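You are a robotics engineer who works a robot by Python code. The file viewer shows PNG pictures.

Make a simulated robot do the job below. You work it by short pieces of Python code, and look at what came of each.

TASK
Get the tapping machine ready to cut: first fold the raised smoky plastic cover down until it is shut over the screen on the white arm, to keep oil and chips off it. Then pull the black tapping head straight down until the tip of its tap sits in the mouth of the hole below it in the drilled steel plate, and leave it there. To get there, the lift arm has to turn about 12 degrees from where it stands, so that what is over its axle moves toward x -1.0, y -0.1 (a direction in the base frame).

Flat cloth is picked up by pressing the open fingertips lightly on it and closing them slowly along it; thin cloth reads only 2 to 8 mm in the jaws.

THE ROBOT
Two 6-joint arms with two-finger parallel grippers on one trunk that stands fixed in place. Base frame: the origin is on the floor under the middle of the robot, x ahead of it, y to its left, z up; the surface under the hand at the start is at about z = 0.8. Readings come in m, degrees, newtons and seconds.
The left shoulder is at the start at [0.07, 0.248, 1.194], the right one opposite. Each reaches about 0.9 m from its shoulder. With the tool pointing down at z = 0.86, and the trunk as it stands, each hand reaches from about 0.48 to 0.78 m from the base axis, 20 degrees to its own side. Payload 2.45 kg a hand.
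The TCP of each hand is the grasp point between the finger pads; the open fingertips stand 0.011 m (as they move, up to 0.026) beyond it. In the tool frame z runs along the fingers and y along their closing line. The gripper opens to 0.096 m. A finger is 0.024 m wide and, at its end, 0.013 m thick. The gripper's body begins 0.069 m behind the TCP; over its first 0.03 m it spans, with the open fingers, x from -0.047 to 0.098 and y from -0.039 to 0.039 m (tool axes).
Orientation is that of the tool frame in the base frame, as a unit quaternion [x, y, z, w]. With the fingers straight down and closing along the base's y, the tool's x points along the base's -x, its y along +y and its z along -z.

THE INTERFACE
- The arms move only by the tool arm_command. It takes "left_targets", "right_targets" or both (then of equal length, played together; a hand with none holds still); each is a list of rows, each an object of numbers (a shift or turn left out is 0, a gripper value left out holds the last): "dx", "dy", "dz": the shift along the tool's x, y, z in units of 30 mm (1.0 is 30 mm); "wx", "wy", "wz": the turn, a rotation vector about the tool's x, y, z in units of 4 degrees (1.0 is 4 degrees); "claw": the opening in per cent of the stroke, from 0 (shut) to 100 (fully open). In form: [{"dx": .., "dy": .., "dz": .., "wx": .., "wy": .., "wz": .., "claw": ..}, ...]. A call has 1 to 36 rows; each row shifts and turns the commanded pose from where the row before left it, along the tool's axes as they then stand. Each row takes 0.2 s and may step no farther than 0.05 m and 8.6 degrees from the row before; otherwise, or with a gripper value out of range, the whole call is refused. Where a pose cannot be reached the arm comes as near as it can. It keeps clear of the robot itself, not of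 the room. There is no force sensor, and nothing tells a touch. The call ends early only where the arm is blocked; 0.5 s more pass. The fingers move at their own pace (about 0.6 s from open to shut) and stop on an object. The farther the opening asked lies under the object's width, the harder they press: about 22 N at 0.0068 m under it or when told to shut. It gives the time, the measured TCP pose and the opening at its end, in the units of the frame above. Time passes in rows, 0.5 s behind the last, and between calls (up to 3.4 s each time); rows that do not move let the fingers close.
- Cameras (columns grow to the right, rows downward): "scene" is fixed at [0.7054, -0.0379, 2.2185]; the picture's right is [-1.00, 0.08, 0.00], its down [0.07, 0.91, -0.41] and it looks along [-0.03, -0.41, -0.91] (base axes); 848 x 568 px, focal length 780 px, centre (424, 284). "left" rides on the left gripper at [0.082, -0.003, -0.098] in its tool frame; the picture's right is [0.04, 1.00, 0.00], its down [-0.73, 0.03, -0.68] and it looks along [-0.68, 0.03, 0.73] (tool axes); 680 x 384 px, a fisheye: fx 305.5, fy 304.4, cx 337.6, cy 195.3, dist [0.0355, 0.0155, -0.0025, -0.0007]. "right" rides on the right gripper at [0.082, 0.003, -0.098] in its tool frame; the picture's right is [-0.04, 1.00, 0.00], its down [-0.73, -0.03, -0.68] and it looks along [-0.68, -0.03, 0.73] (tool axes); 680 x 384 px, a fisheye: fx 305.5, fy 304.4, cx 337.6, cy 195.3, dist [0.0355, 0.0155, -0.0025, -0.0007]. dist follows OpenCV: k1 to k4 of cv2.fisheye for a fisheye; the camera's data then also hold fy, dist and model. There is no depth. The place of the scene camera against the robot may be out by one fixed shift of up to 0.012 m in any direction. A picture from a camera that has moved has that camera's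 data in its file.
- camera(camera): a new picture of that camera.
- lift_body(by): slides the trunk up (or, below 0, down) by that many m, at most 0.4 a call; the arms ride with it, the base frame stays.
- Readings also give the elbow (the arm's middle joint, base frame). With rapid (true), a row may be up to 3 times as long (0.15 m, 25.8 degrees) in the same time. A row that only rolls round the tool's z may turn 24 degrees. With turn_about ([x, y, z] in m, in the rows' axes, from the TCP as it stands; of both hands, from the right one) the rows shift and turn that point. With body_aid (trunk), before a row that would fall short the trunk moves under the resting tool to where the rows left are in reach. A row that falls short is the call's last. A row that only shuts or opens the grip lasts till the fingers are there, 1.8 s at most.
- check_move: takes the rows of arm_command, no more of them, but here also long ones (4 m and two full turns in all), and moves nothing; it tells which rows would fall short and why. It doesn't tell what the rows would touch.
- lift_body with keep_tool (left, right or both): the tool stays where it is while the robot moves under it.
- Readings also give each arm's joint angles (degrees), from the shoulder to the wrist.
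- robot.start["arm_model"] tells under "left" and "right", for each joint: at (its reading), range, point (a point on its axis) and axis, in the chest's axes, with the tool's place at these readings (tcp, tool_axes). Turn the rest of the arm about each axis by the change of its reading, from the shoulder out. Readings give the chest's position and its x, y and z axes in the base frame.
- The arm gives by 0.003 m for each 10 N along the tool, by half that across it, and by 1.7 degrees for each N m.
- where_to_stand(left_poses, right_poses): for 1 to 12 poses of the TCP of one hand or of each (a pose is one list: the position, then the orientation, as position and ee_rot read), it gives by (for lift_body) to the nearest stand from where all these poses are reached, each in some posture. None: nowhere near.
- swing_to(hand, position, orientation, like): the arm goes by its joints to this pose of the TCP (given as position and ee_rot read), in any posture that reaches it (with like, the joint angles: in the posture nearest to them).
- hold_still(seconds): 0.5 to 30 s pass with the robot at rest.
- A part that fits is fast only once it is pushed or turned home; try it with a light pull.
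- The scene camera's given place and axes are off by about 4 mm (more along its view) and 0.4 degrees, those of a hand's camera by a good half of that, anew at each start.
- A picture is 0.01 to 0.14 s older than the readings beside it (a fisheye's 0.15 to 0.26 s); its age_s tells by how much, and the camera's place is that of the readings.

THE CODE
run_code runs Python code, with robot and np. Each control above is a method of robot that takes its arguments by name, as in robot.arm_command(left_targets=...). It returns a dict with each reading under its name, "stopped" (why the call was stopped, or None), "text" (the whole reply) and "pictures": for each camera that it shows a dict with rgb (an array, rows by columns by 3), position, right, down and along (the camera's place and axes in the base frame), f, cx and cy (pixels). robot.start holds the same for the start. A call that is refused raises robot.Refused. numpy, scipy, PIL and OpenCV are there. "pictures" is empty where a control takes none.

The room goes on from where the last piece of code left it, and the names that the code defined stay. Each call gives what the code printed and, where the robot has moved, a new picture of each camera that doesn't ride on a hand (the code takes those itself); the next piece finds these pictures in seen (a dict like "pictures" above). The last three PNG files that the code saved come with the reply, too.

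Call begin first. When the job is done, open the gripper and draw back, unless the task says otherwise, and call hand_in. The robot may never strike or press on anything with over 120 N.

Request:
begin()

```text
The code runs in /workdir/runs/start0.
t: 0.0
left_position: [0.5646, 0.2475, 1.4458]
left_ee_rot: [0.0, 1.0, 0.001, -0.001]
left_opening: 0.096
left_joint angles: [150.4, 0.0, 0.0, 37.8, 0.0, -112.4, 0.0]
left_elbow: [0.2819, 0.2487, 1.5056]
right_position: [0.5641, -0.2477, 1.323]
right_ee_rot: [0.0, 1.0, 0.0, 0.0]
right_opening: 0.096
right_joint angles: [157.0, 0.0, 0.0, 71.9, 0.0, -84.9, 0.0]
right_elbow: [0.2468, -0.2514, 1.5278]
trunk travel left (down, up): [-0.679, 0.161]
chest position: [0.0046, -0.0003, 1.1939]
chest axes: [[1.0, 0.0, -0.0037], [0.0, 1.0, 0.0], [0.0037, 0.0, 1.0]]
at 0 s; pictures: scene
```

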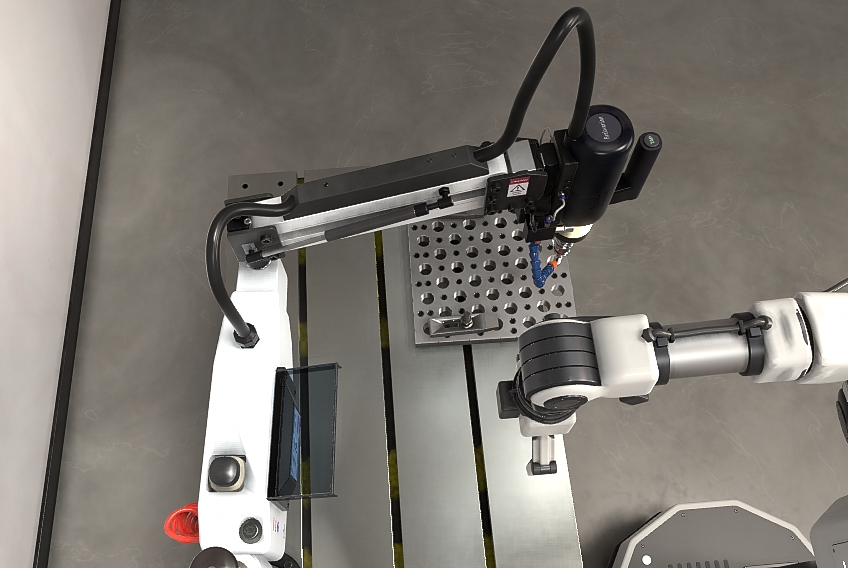

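```python
from PIL import Image
import numpy as np, cv2
print({k:v for k,v in robot.start.items() if k not in ('pictures',)})
for c in ['scene','left','right']:
    r=robot.camera(camera=c)
    p=r['pictures'][c]
    print(c,{k:v for k,v in p.items() if k!='rgb'})
    im=Image.fromarray(p['rgb'])
    im=im.resize((im.width*2,im.height*2),Image.LANCZOS)
    im.save(c+'.png')
```

```text
{'stopped': None, 'text': 't: 0.0\nleft_position: [0.5646, 0.2475, 1.4458]\nleft_ee_rot: [0.0, 1.0, 0.001, -0.001]\nleft_opening: 0.096\nleft_joint angles: [150.4, 0.0, 0.0, 37.8, 0.0, -112.4, 0.0]\nleft_elbow: [0.2819, 0.2487, 1.5056]\nright_position: [0.5641, -0.2477, 1.323]\nright_ee_rot: [0.0, 1.0, 0.0, 0.0]\nright_opening: 0.096\nright_joint angles: [157.0, 0.0, 0.0, 71.9, 0.0, -84.9, 0.0]\nright_elbow: [0.2468, -0.2514, 1.5278]\ntrunk travel left (down, up): [-0.679, 0.161]\nchest position: [0.0046, -0.0003, 1.1939]\nchest axes: [[1.0, 0.0, -0.0037], [0.0, 1.0, 0.0], [0.0037, 0.0, 1.0]]', 't': 0.0, 'left_position': [0.5646, 0.2475, 1.4458], 'left_ee_rot': [0.0, 1.0, 0.001, -0.001], 'left_opening': 0.096, 'left_joint angles': [150.4, 0.0, 0.0, 37.8, 0.0, -112.4, 0.0], 'left_elbow': [0.2819, 0.2487, 1.5056], 'right_position': [0.5641, -0.2477, 1.323], 'right_ee_rot': [0.0, 1.0, 0.0, 0.0], 'right_opening': 0.096, 'right_joint angles': [157.0, 0.0, 0.0, 71.9, 0.0, -84.9, 0.0], 'right_elbow': [0.2468, -0.2514, 1.5278], 'trunk travel left (down, up)': [-0.679, 0.161], 'chest position': [0.0046, -0.0003, 1.1939], 'chest axes': [[1.0, 0.0, -0.0037], [0.0, 1.0, 0.0], [0.0037, 0.0, 1.0]], 'arm_model': {'left': {'at': [150.36, 0.0, 0.0, 37.77, 0.0, -112.43, 0.0], 'range': [[-66.0, 170.0], [-23.0, 147.0], [0.0, 0.0], [2.0, 144.0], [-164.0, 164.0], [-115.0, 115.0], [-172.0, 172.0]], 'point': [[0.0655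, 0.1759, 0.0005], [0.0655, 0.2483, 0.0005], [0.1209, 0.2483, 0.0987], [0.2772, 0.2483, 0.3126], [0.357, 0.2483, 0.3797], [0.5521, 0.2483, 0.4617], [0.5524, 0.2483, 0.4067]], 'axis': [[0.0, -1.0, 0.0], [-0.8709, 0.0, 0.4914], [0.0, 0.0, 0.0], [0.0, 1.0, -0.0001], [-0.9219, -0.0001, -0.3875], [0.0001, -1.0, 0.0], [-0.0064, 0.0, 1.0]], 'slides': [False, False, False, False, False, False, False], 'tcp': [0.5534, 0.2483, 0.2551], 'tool_axes': [[-1.0, -0.0001, -0.0064], [-0.0001, 1.0, 0.0], [0.0064, 0.0, -1.0]]}, 'right': {'at': [156.98, 0.01, 0.0, 71.9, 0.0, -84.92, 0.0], 'range': [[-66.0, 170.0], [-23.0, 147.0], [0.0, 0.0], [2.0, 144.0], [-164.0, 164.0], [-115.0, 115.0], [-172.0, 172.0]], 'point': [[0.0655, -0.1759, 0.0005], [0.0655, -0.2482, 0.0005], [0.1092, -0.2482, 0.1044], [0.2398, -0.2482, 0.3349], [0.3416, -0.2482, 0.3576], [0.5525, -0.2482, 0.3402], [0.5529, -0.2482, 0.2852]], 'axis': [[0.0, -1.0, 0.0], [0.9218, 0.0, -0.3877], [0.0, 0.0, 0.0], [0.0, 1.0, 0.0001], [0.9966, 0.0, -0.0822], [0.0, -1.0, 0.0], [0.0065, 0.0, -1.0]], 'slides': [False, False, False, False, False, False, False], 'tcp': [0.5538, -0.2482, 0.1336], 'tool_axes': [[-1.0, 0.0001, -0.0065], [0.0001, 1.0, 0.0], [0.0065, 0.0, -1.0]]}}}
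scene {'position': array([ 0.7054, -0.0379,  2.2185]), 'right': array([-0.9968,  0.0794,  0.    ]), 'down': array([ 0.0722,  0.9073, -0.4142]), 'along': array([-0.0329, -0.4129, -0.9102]), 'f': 780.3, 'cx': 424.0, 'cy': 284.0, 'age_s': 0.093}
left {'position': array([0.4831, 0.245 , 1.5419]), 'right': array([-4.020e-02,  9.992e-01,  8.000e-04]), 'down': array([0.7341, 0.0289, 0.6785]), 'along': array([ 0.6779,  0.0279, -0.7347]), 'f': 305.5, 'cx': 337.6, 'cy': 195.3, 'fy': 304.4, 'dist': array([ 0.0355,  0.0155, -0.0025, -0.0007]), 'model': 'fisheye', 'age_s': 0.21}
right {'position': array([ 0.4804, -0.2448,  1.4215]), 'right': array([ 0.0385,  0.9993, -0.0016]), 'down': array([ 0.7338, -0.0272,  0.6787]), 'along': array([ 0.6782, -0.0274, -0.7343]), 'f': 305.5, 'cx': 337.6, 'cy': 195.3, 'fy': 304.4, 'dist': array([ 0.0355,  0.0155, -0.0025, -0.0007]), 'model': 'fisheye', 'age_s': 0.228}
at 0 s; pictures: scene.png, left.png, right.png
```

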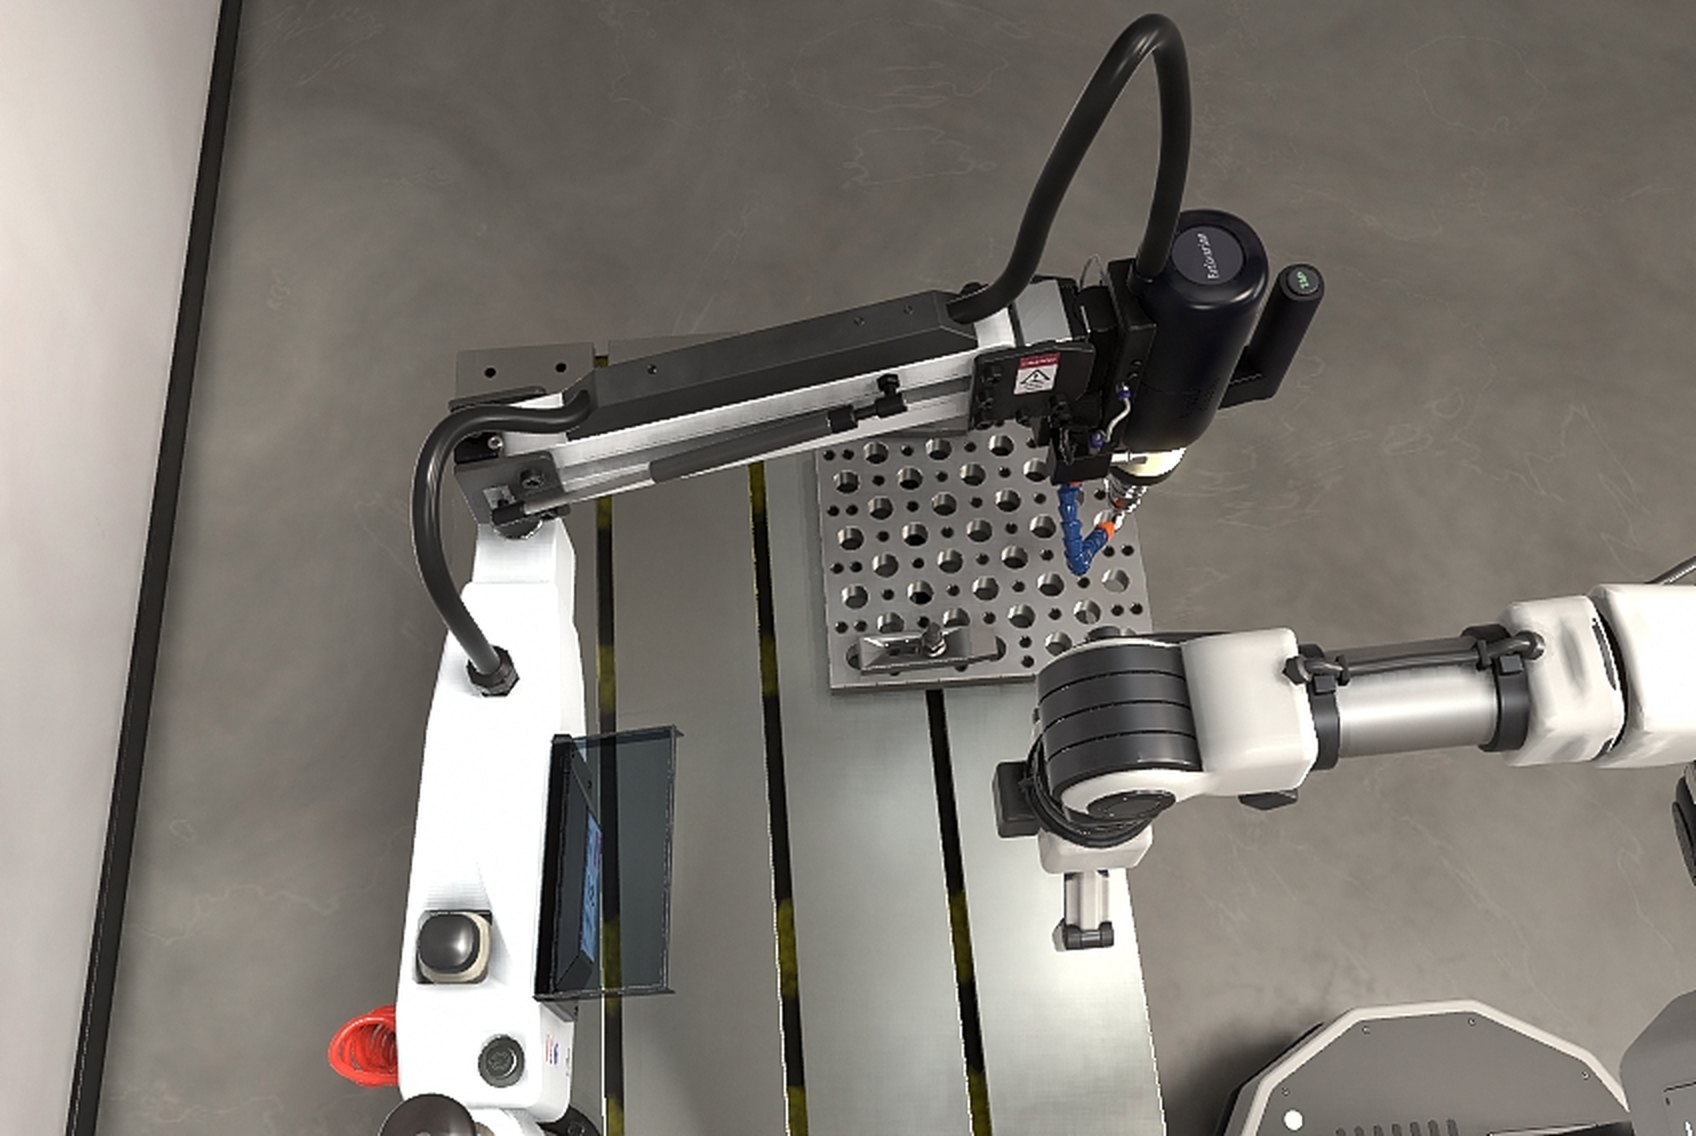

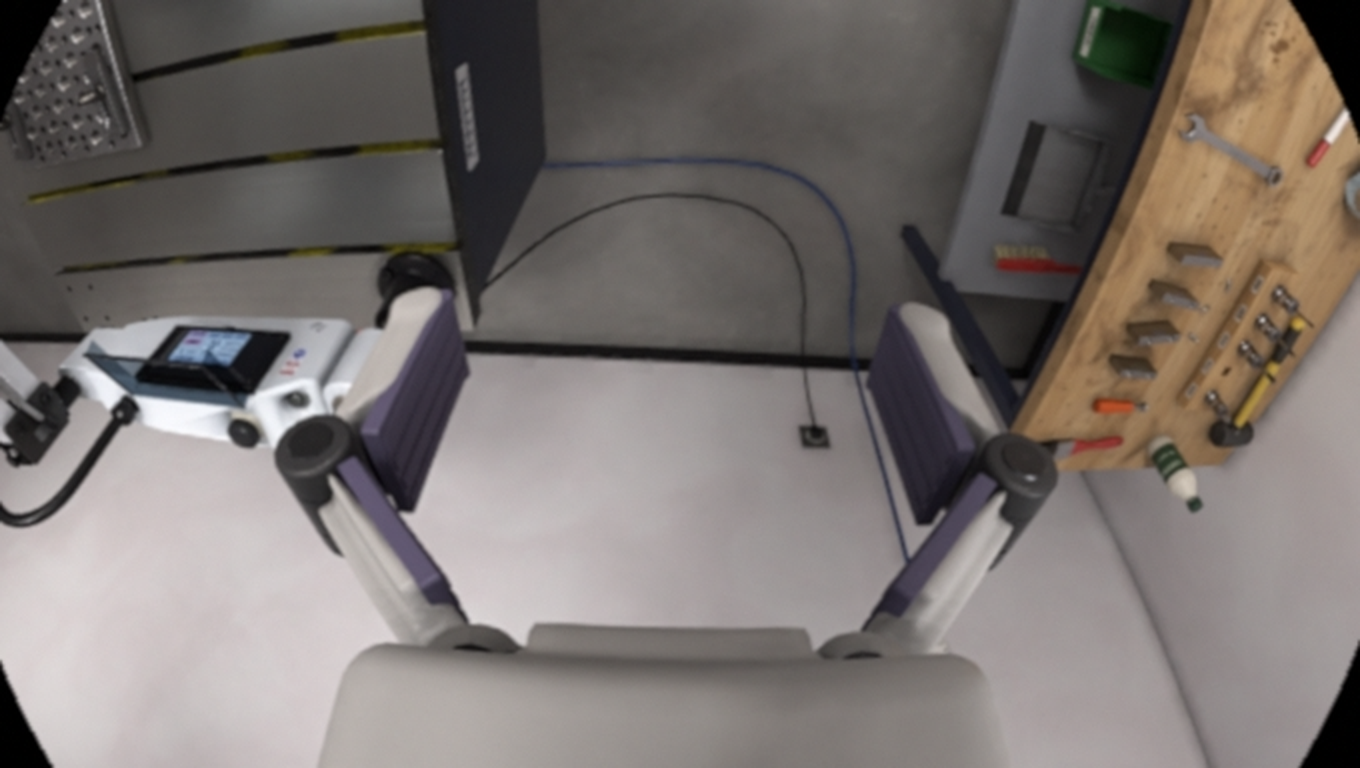

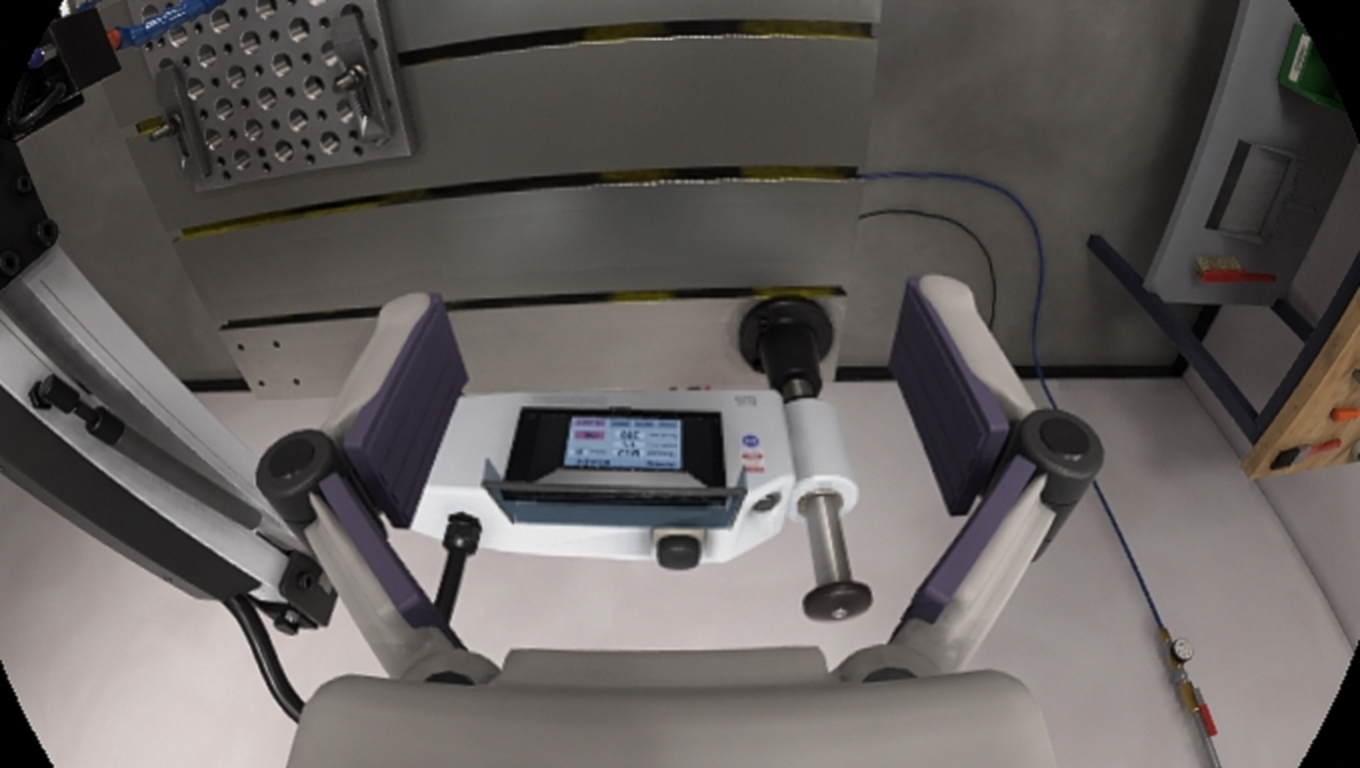

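```python
from scipy.spatial.transform import Rotation as Rot
from PIL import ImageDraw
def ray(p,u,v):
    x=(u-p['cx'])/p['f']; y=(v-p['cy'])/p.get('fy',p['f'])
    if p.get('model')=='fisheye':
        td=np.hypot(x,y); k=p['dist']; t=td
        for _ in range(30):
            t=td/(1+k[0]*t**2+k[1]*t**4+k[2]*t**6+k[3]*t**8)
        d=np.array([x/td*np.sin(t),y/td*np.sin(t),np.cos(t)]) if td>1e-9 else np.array([0,0,1.])
    else:
        d=np.array([x,y,1.])
    d=d[0]*np.array(p['right'])+d[1]*np.array(p['down'])+d[2]*np.array(p['along'])
    return np.array(p['position']),d/np.linalg.norm(d)
def proj(p,P):
    d=np.array(P)-np.array(p['position'])
    x,y,z=d@p['right'],d@p['down'],d@p['along']
    if p.get('model')=='fisheye':
        r=np.hypot(x,y); t=np.arctan2(r,z); k=p['dist']
        td=t*(1+k[0]*t**2+k[1]*t**4+k[2]*t**6+k[3]*t**8)
        return np.array([p['cx']+p['f']*td*x/r,p['cy']+p['fy']*td*y/r])
    return np.array([p['cx']+p['f']*x/z,p['cy']+p['f']*y/z])
def tri(*obs):
    A=np.zeros((3,3));b=np.zeros(3);rs=[]
    for p,u,v in obs:
        o,d=ray(p,u,v);M=np.eye(3)-np.outer(d,d);A+=M;b+=M@o;rs.append((o,M))
    X=np.linalg.solve(A,b)
    return X.round(4),[round(float(np.linalg.norm(M@(X-o))),4) for o,M in rs]
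def atz(p,u,v,z):
    o,d=ray(p,u,v);return o+d*(z-o[2])/d[2]
def cam(c):
    return robot.camera(camera=c)['pictures'][c]
def crop(p,box,s,name,grid=10,gamma=1.0,marks=None):
    a=p['rgb']
    if gamma!=1: a=(255*(a/255.)**gamma).astype(np.uint8)
    im=Image.fromarray(a).crop(box)
    im=im.resize((int(im.width*s),int(im.height*s)),Image.BICUBIC)
    d=ImageDraw.Draw(im)
    if grid:
        for u in range((box[0]//grid+1)*grid,box[2],grid):
            X=(u-box[0]+.5)*s
            d.line([(X,0),(X,8)],fill=(255,255,0)); d.text((X+2,8),str(u),fill=(255,255,0))
        for v in range((box[1]//grid+1)*grid,box[3],grid):
            Y=(v-box[1]+.5)*s
            d.line([(0,Y),(8,Y)],fill=(255,255,0)); d.text((10,Y-5),str(v),fill=(255,255,0))
    if marks is not None:
        for P in marks:
            u,v=proj(p,P);X=(u-box[0]+.5)*s;Y=(v-box[1]+.5)*s
            d.ellipse([X-3,Y-3,X+3,Y+3],outline=(255,0,0))
    im.save(name)
S0=cam('scene');L0=cam('left');R0=cam('right')
crop(S0,(230,340,370,530),6,'a.png',gamma=.7)
crop(R0,(210,180,410,300),6,'b.png',gamma=.7)
crop(L0,(20,130,190,240),6,'c.png',gamma=.7)
```

```text
at 0 s; pictures: a.png, b.png, c.png
```

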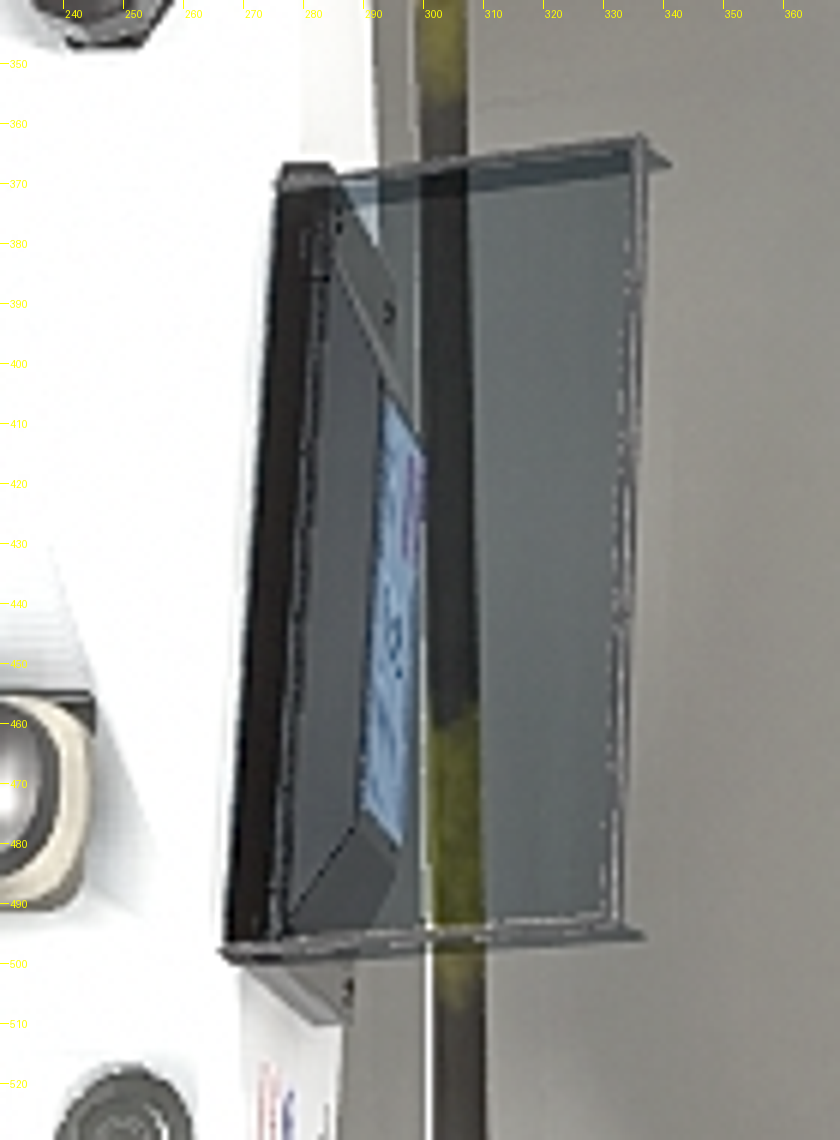

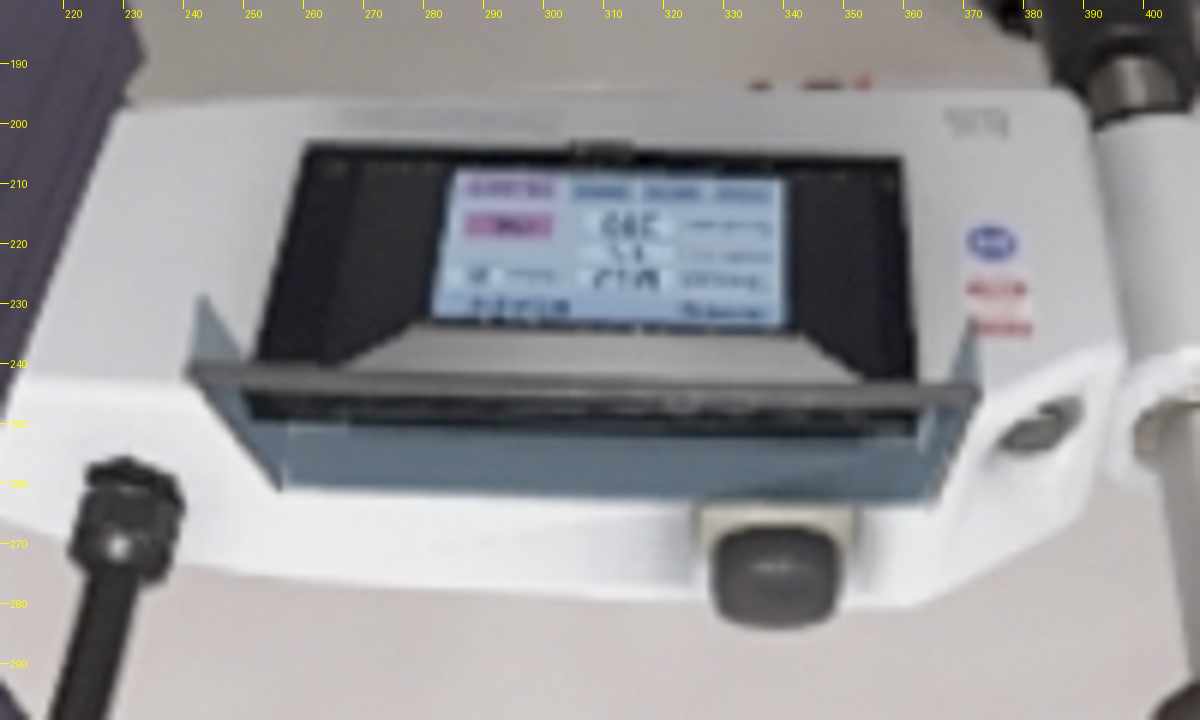

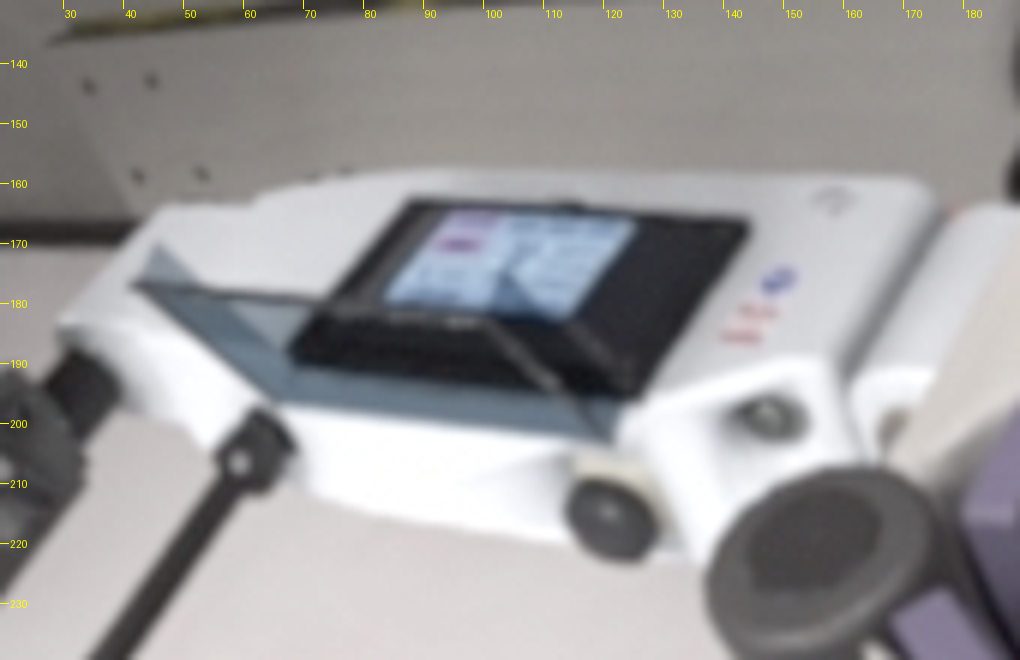

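```python
print('free -y',tri((S0,336,362.5),(R0,241,241.5),(L0,41.5,177)))
print('free +y',tri((S0,332.5,494),(R0,372.5,245.5),(L0,100,183)))
print('tip -y',tri((S0,341,366.5),(R0,243,229),(L0,45.5,170.5)))
print('tip +y',tri((S0,337,495.5),(R0,371.5,232.5),(L0,103.5,174)))
print('hinge -y',tri((S0,276,369.5),(R0,256,261),(L0,65.5,196.5)))
print('hinge +y',tri((S0,266.5,498),(R0,365,263.5),(L0,121,203)))
print('screen bot -y',tri((R0,260.5,203.5),(L0,87.5,162.7)))
print('screen bot +y',tri((R0,360,205.7),(L0,144.5,165.7)))
print('screen top +y',tri((R0,362,252),(L0,126,195.7)))
print('lcd',tri((S0,293.5,405),(R0,281,232.5),(L0,83,180)))
print('lcd',tri((S0,289.5,474),(R0,340.5,234.5),(L0,114,182.5)))
print('button',tri((S0,224,472),(R0,338.5,277),(L0,120.5,216)))
print('bolt',tri((S0,251,530),(R0,383,250.5),(L0,148,198.5)))
crop(S0,(480,90,680,350),5,'a.png',gamma=.6)
crop(R0,(0,0,230,130),5,'b.png',gamma=.7)
crop(S0,(400,200,590,360),6,'c.png',gamma=.8)
```

```text
free -y (array([ 0.8063, -0.3993,  1.1585]), [0.0078, 0.004, 0.0041])
free +y (array([ 0.8155, -0.214 ,  1.163 ]), [0.0084, 0.004, 0.0053])
tip -y (array([ 0.8015, -0.399 ,  1.1398]), [0.0082, 0.0039, 0.0047])
tip +y (array([ 0.8106, -0.2148,  1.1429]), [0.0083, 0.0047, 0.0044])
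hinge -y (array([ 0.8963, -0.4051,  1.1278]), [0.0084, 0.005, 0.0043])
hinge +y (array([ 0.9057, -0.2214,  1.1307]), [0.0077, 0.0055, 0.0028])
screen bot -y (array([ 0.8913, -0.4149,  0.9963]), [0.0012, 0.0012])
screen bot +y (array([ 0.9   , -0.2182,  1.0003]), [0.001, 0.001])
screen top +y (array([ 0.9075, -0.2195,  1.1047]), [0.0006, 0.0006])
lcd (array([ 0.8782, -0.3634,  1.0824]), [0.0081, 0.0043, 0.0043])
lcd (array([ 0.8833, -0.2606,  1.0848]), [0.0082, 0.0047, 0.0041])
button (array([ 0.9688, -0.2662,  1.1148]), [0.0063, 0.0041, 0.0035])
bolt (array([ 0.9362, -0.1855,  1.0819]), [0.0101, 0.0067, 0.0042])
at 0 s; pictures: a.png, b.png, c.png
```

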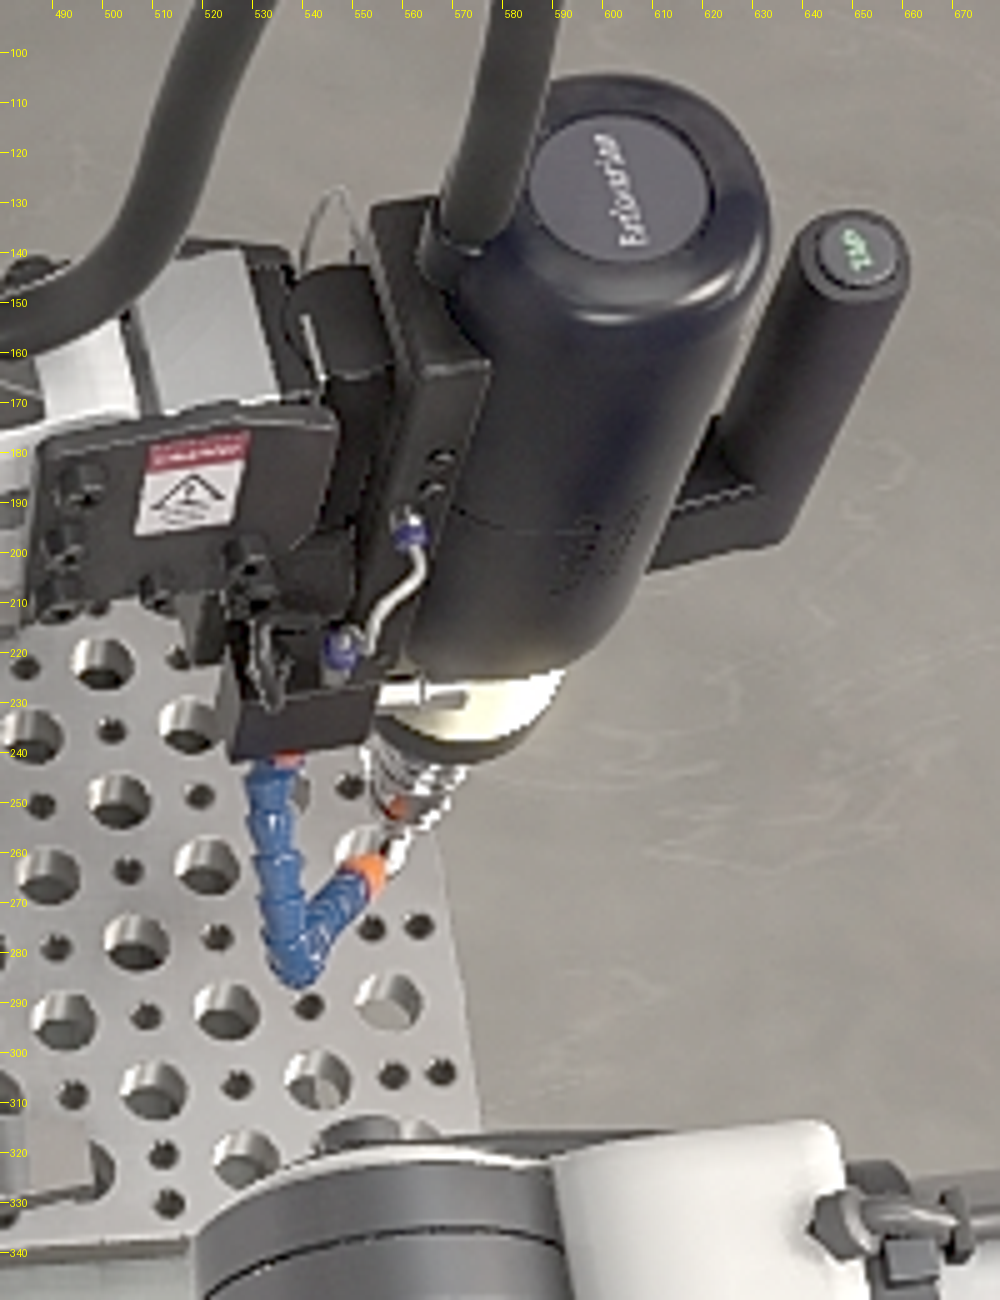

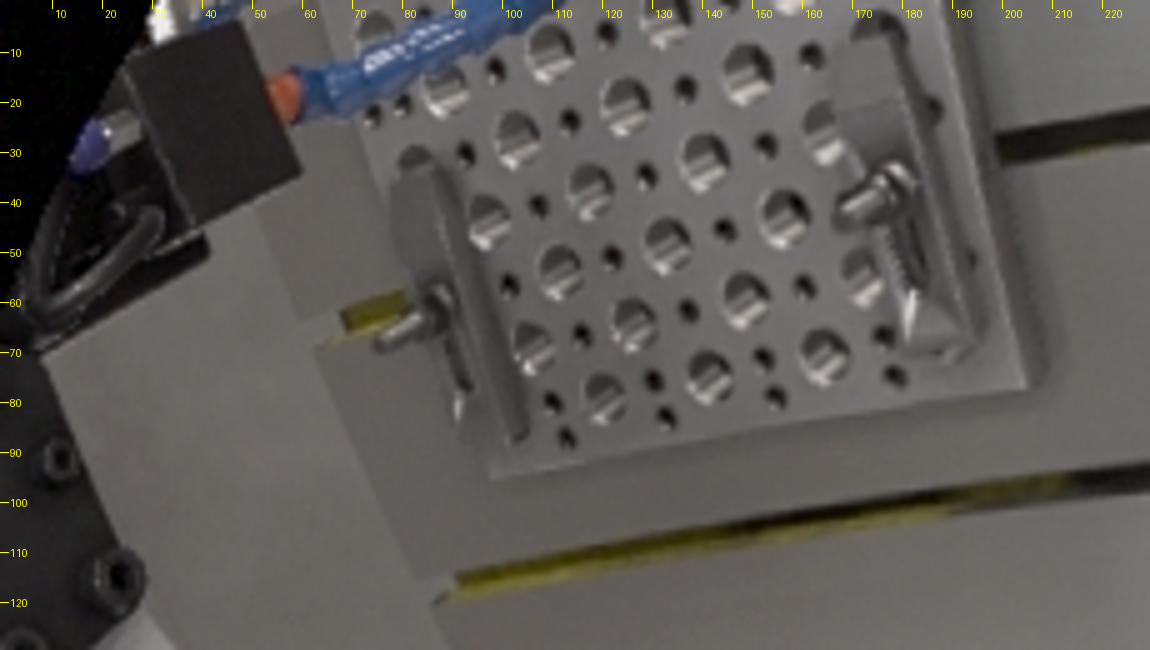

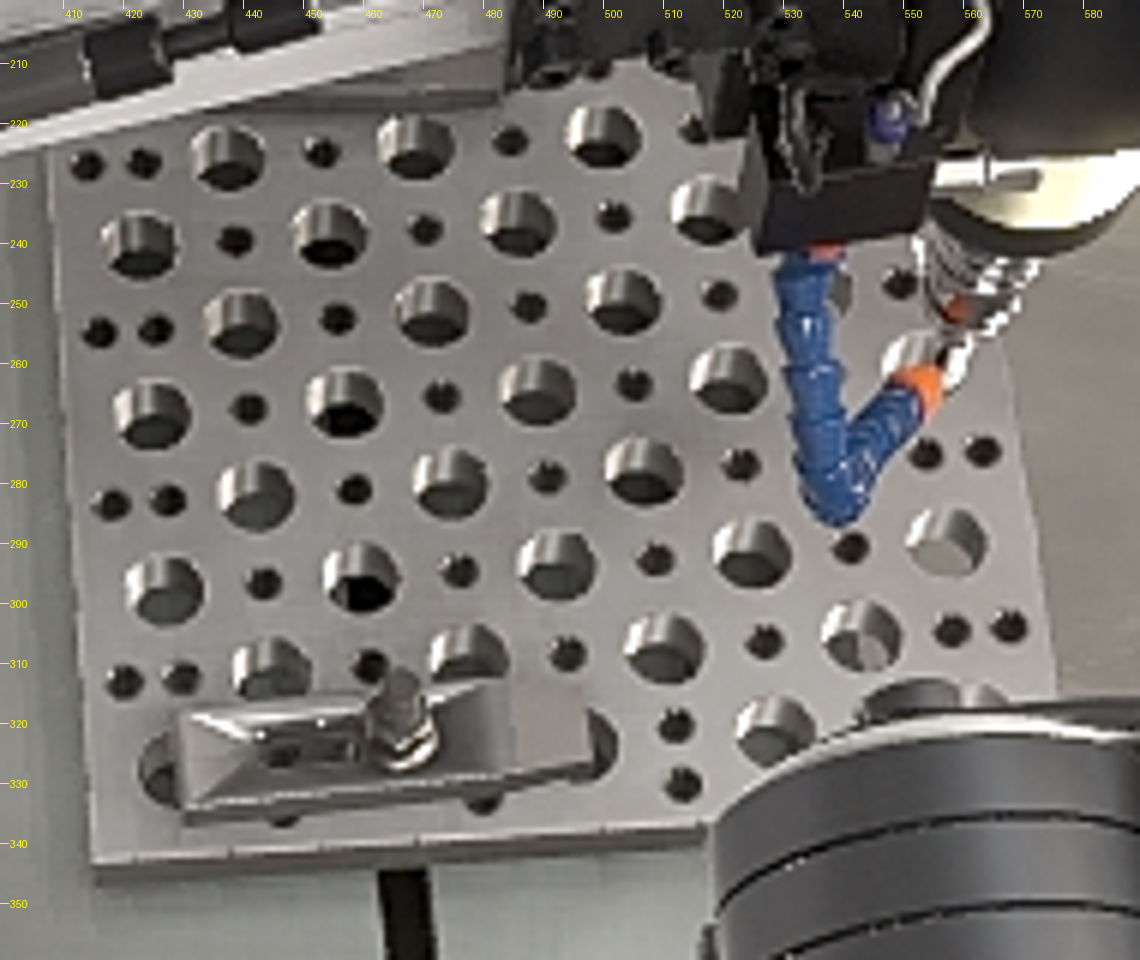

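```python
M=[('free -y',(336,362.5),(241,241.5),(41.5,177)),
('free +y',(332.5,494),(372.5,245.5),(100,183)),
('tip -y',(341,366.5),(243,229),(45.5,170.5)),
('tip +y',(337,495.5),(371.5,232.5),(103.5,174)),
('hinge -y',(276,369.5),(256,261),(65.5,196.5)),
('hinge +y',(266.5,498),(365,263.5),(121,203)),
('lcd',(293.5,405),(281,232.5),(83,180)),
('lcd',(289.5,474),(340.5,234.5),(114,182.5)),
('plate corner',(414.5,343),(205,77),(74,74))]
for n,s,r,l in M:
    X,e=tri((R0,*r),(L0,*l))
    o,d=ray(S0,*s)
    Y=o+d*((X-o)@d)
    print(n,X,e,(X-Y).round(4))
print(tri((S0,414.5,343),(R0,205,77)))
print('clamp stud',tri((S0,465,313),(R0,168,41.5)))
print('nozzle base',tri((S0,537,241),(R0,56,19)))
print('blue fitting',tri((S0,547.5,219),(R0,17,29)))
```

```text
free -y [ 0.8088 -0.396   1.1576] [0.0003, 0.0003] [ 0.0069  0.0094 -0.0026]
free +y [ 0.8184 -0.2099  1.1616] [0.0007, 0.0007] [ 0.0062  0.0119 -0.0015]
tip -y [ 0.805  -0.3964  1.1382] [0.0005, 0.0005] [ 0.0083  0.0092 -0.0024]
tip +y [ 0.8119 -0.2101  1.1425] [0.0001, 0.0001] [ 0.0037  0.0125 -0.0018]
hinge -y [ 0.8973 -0.4002  1.1278] [0.0016, 0.0016] [ 0.0052  0.0116 -0.0031]
hinge +y [ 0.9036 -0.216   1.1322] [0.0003, 0.0003] [-0.0009  0.0126 -0.0024]
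lcd [ 0.8804 -0.3596  1.0815] [0.0009, 0.0009] [ 0.0061  0.0108 -0.0022]
lcd [ 0.8844 -0.2561  1.0846] [0.0005, 0.0005] [ 0.0038  0.0121 -0.0019]
plate corner [ 0.7013 -0.558   0.7786] [0.0062, 0.0062] [ 0.0193  0.0069 -0.0028]
(array([ 0.6843, -0.5495,  0.8065]), [0.0061, 0.0061])
clamp stud (array([ 0.5843, -0.5939,  0.8375]), [0.0038, 0.0038])
nozzle base (array([ 0.4707, -0.6237,  1.0663]), [0.0007, 0.0007])
blue fitting (array([ 0.4622, -0.6284,  1.1312]), [0.001, 0.001])
at 0 s; pictures: none, as the robot has not moved
```

```python
ST={}
def upd(r):
    for k in r:
        if k not in('pictures','text'): ST[k]=r[k]
    return r
upd(robot.start)
def pose(h):
    return np.array(ST[h+'_position']),Rot.from_quat(ST[h+'_ee_rot'])
RD=Rot.from_quat([0,1,0,0])
def ori(pitch=0,yaw=0,roll=0):
    # pitch: fingers lean from down toward +x ; yaw about base z ; roll about tool z
    return Rot.from_euler('z',yaw,degrees=True)*Rot.from_euler('y',-pitch,degrees=True)*RD*Rot.from_euler('z',roll,degrees=True)
def rows_for(p0,R0_,wps,step=0.025,rstep=5,claw=None):
    rows=[];p,R=np.array(p0),R0_
    for P,Q in wps:
        P=np.array(P,float)
        rv=(R.inv()*Q).as_rotvec()
        n=max(1,int(np.ceil(max(np.linalg.norm(P-p)/step,np.degrees(np.linalg.norm(rv))/rstep)-1e-9)))
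        pa,Ra=p,R
        for i in range(1,n+1):
            pn=pa+(P-pa)*i/n;Rn=Ra*Rot.from_rotvec(rv*i/n)
            d=R.inv().apply(pn-p)/0.03;w=np.degrees((R.inv()*Rn).as_rotvec())/4
            row=dict(dx=float(d[0]),dy=float(d[1]),dz=float(d[2]),wx=float(w[0]),wy=float(w[1]),wz=float(w[2]))
            if claw is not None: row['claw']=claw
            rows.append(row);p,R=pn,Rn
    return rows
def show(h='right'):
    p,R=pose(h)
    print(h,p,'z',R.apply([0,0,1]).round(3),'x',R.apply([1,0,0]).round(3),'open',ST[h+'_opening'],'q',ST[h+'_joint angles'],'elbow',ST[h+'_elbow'],'chest',ST['chest position'],'stopped',ST.get('stopped'))
def go(h,wps,step=0.025,rstep=5,claw=None,**kw):
    rows=rows_for(*pose(h),wps,step,rstep,claw)
    for i in range(0,len(rows),36):
        r=upd(robot.arm_command(**{h+'_targets':rows[i:i+36]},**kw))
        if r['stopped']: print('STOP',r['text']);break
    show(h)
    p,R=pose(h);print(' err',(p-np.array(wps[-1][0])).round(4),np.degrees((R*wps[-1][1].inv()).as_rotvec()).round(2))
    return r
def chk(h,wps,step=0.045,rstep=8):
    rows=rows_for(*pose(h),wps,step,rstep)
    if len(rows)>36: rows=rows_for(*pose(h),wps,10,400)
    r=robot.check_move(**{h+'_targets':rows});print(len(rows),r['text']);return r
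print(ori(45).apply([0,0,1]),ori(45).apply([1,0,0]))
chk('right',[([0.70,-0.30,1.25],ori(10))])
chk('right',[([0.84,-0.30,1.22],ori(25)),([0.84,-0.30,1.15],ori(25)),([0.82,-0.30,1.10],ori(45)),([0.87,-0.30,1.05],ori(65))])
chk('right',[([0.55,-0.30,1.10],ori(10,-80))])
chk('right',[([0.45,-0.40,1.00],ori(30,-80))])
```

```text
[ 0.70710678  0.         -0.70710678] [-0.70710678  0.         -0.70710678]
4 every row is in reach
15 right hand would fall short: row 6, 7, 14 (row 6: the arm is stretched; short by 0.007 m and 1.0 degrees; another posture of the arm reaches the last pose; with body_aid the robot looks for a place from which the rows are in reach)
11 every row is in reach
11 every row is in reach
at 0 s; pictures: scene
```

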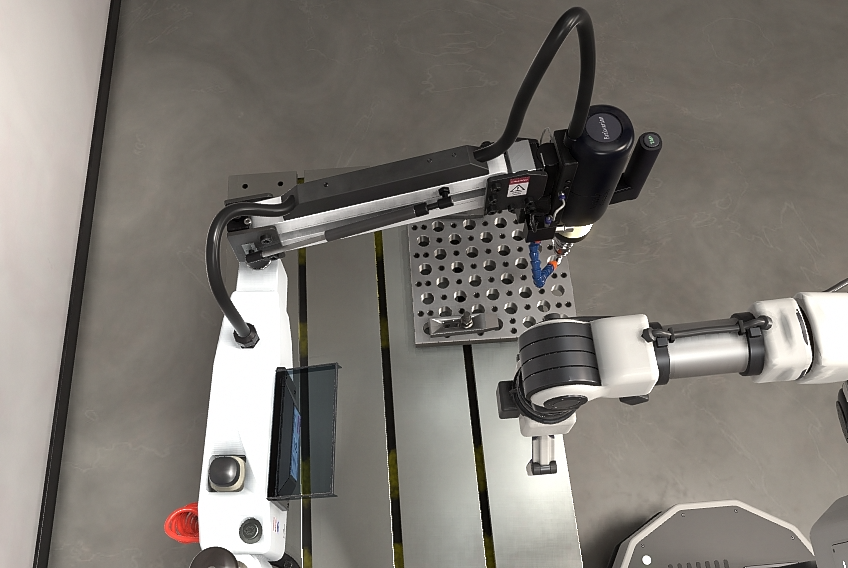

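```python
go('right',[([0.68,-0.30,1.20],ori(15))])
R1=cam('right')
go('right',[([0.70,-0.28,1.03],ori(35))])
R2=cam('right')
def full(p,name,s=2,gamma=.8,marks=None): crop(p,(0,0,p['rgb'].shape[1],p['rgb'].shape[0]),s,name,grid=40,gamma=gamma,marks=marks)
full(R1,'a.png');full(R2,'b.png')
```

```text
right [ 0.677  -0.2991  1.2009] z [ 0.26   0.    -0.966] x [-0.966 -0.002 -0.26 ] open 0.096 q [144.1, 5.8, 0.0, 73.5, -4.4, -55.2, -2.1] elbow [0.3145, -0.2846, 1.4759] chest [0.0049, -0.0006, 1.1939] stopped None
 err [-0.003   0.0009  0.0009] [-0.01 -0.06  0.11]
right [ 0.7015 -0.2805  1.032 ] z [ 0.572  0.003 -0.82 ] x [-0.82  -0.001 -0.572] open 0.096 q [133.7, 5.0, 0.0, 96.0, -14.4, -2.7, 9.3] elbow [0.3625, -0.2803, 1.4306] chest [0.0051, -0.0005, 1.1939] stopped None
 err [ 0.0015 -0.0005  0.002 ] [0.07 0.09 0.14]
at 5 s; pictures: scene, a.png, b.png
```

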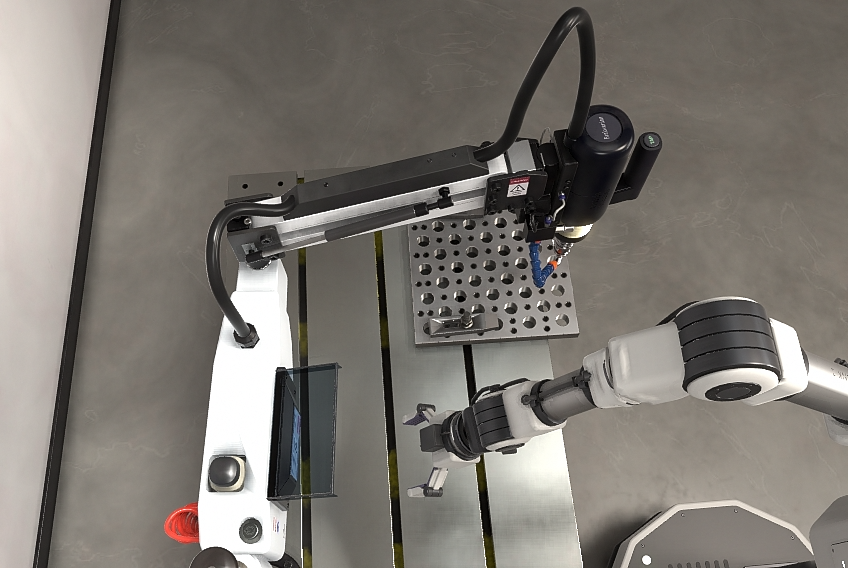

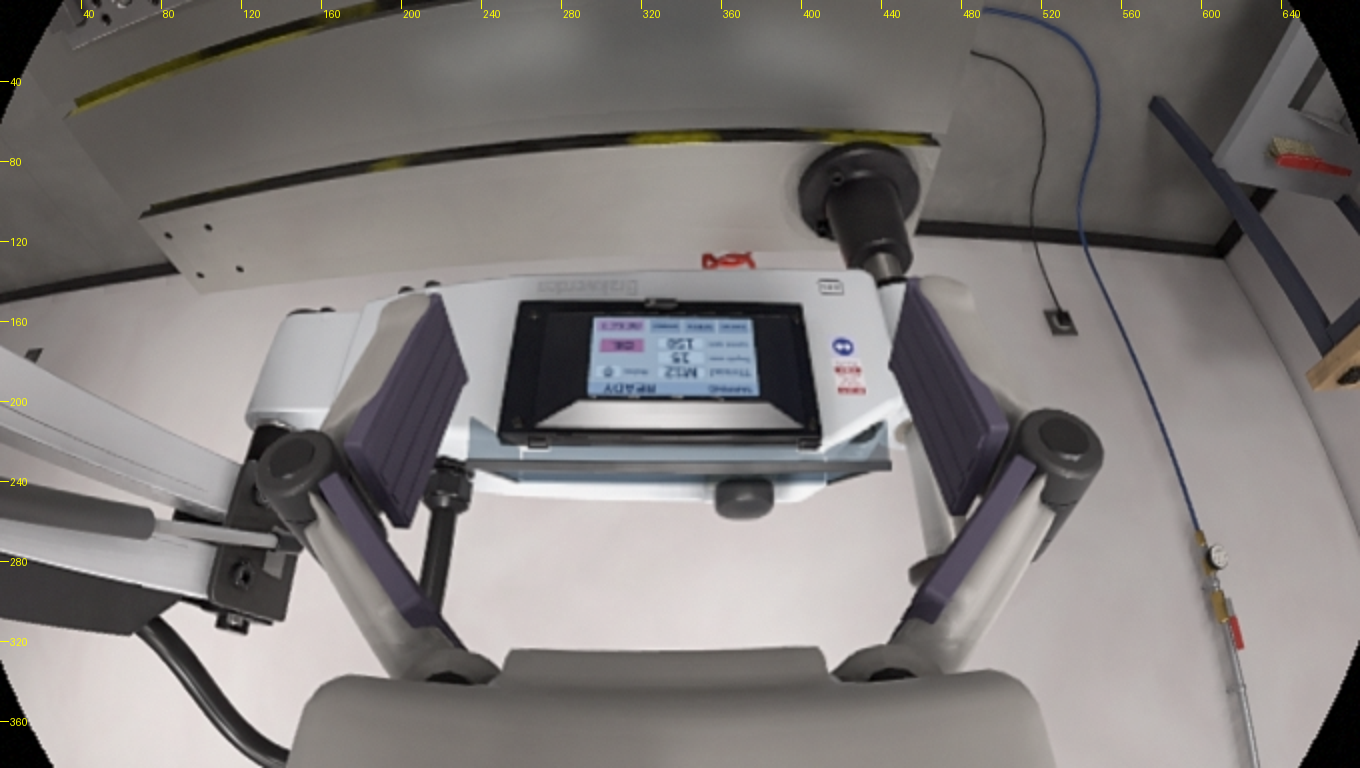

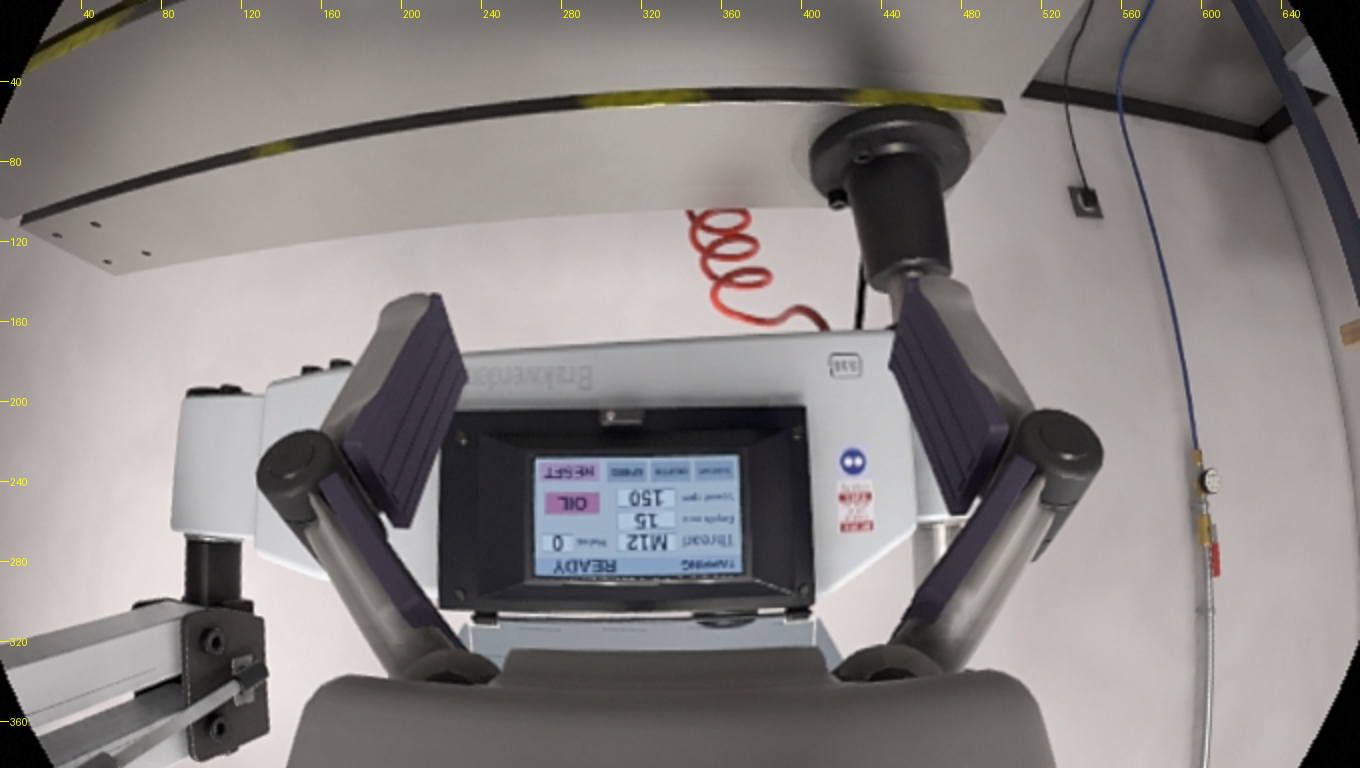

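```python
crop(R1,(220,135,460,265),6,'a.png',gamma=.6)
crop(R2,(205,190,435,335),6,'b.png',gamma=.6)
```

```text
at 5 s; pictures: a.png, b.png
```

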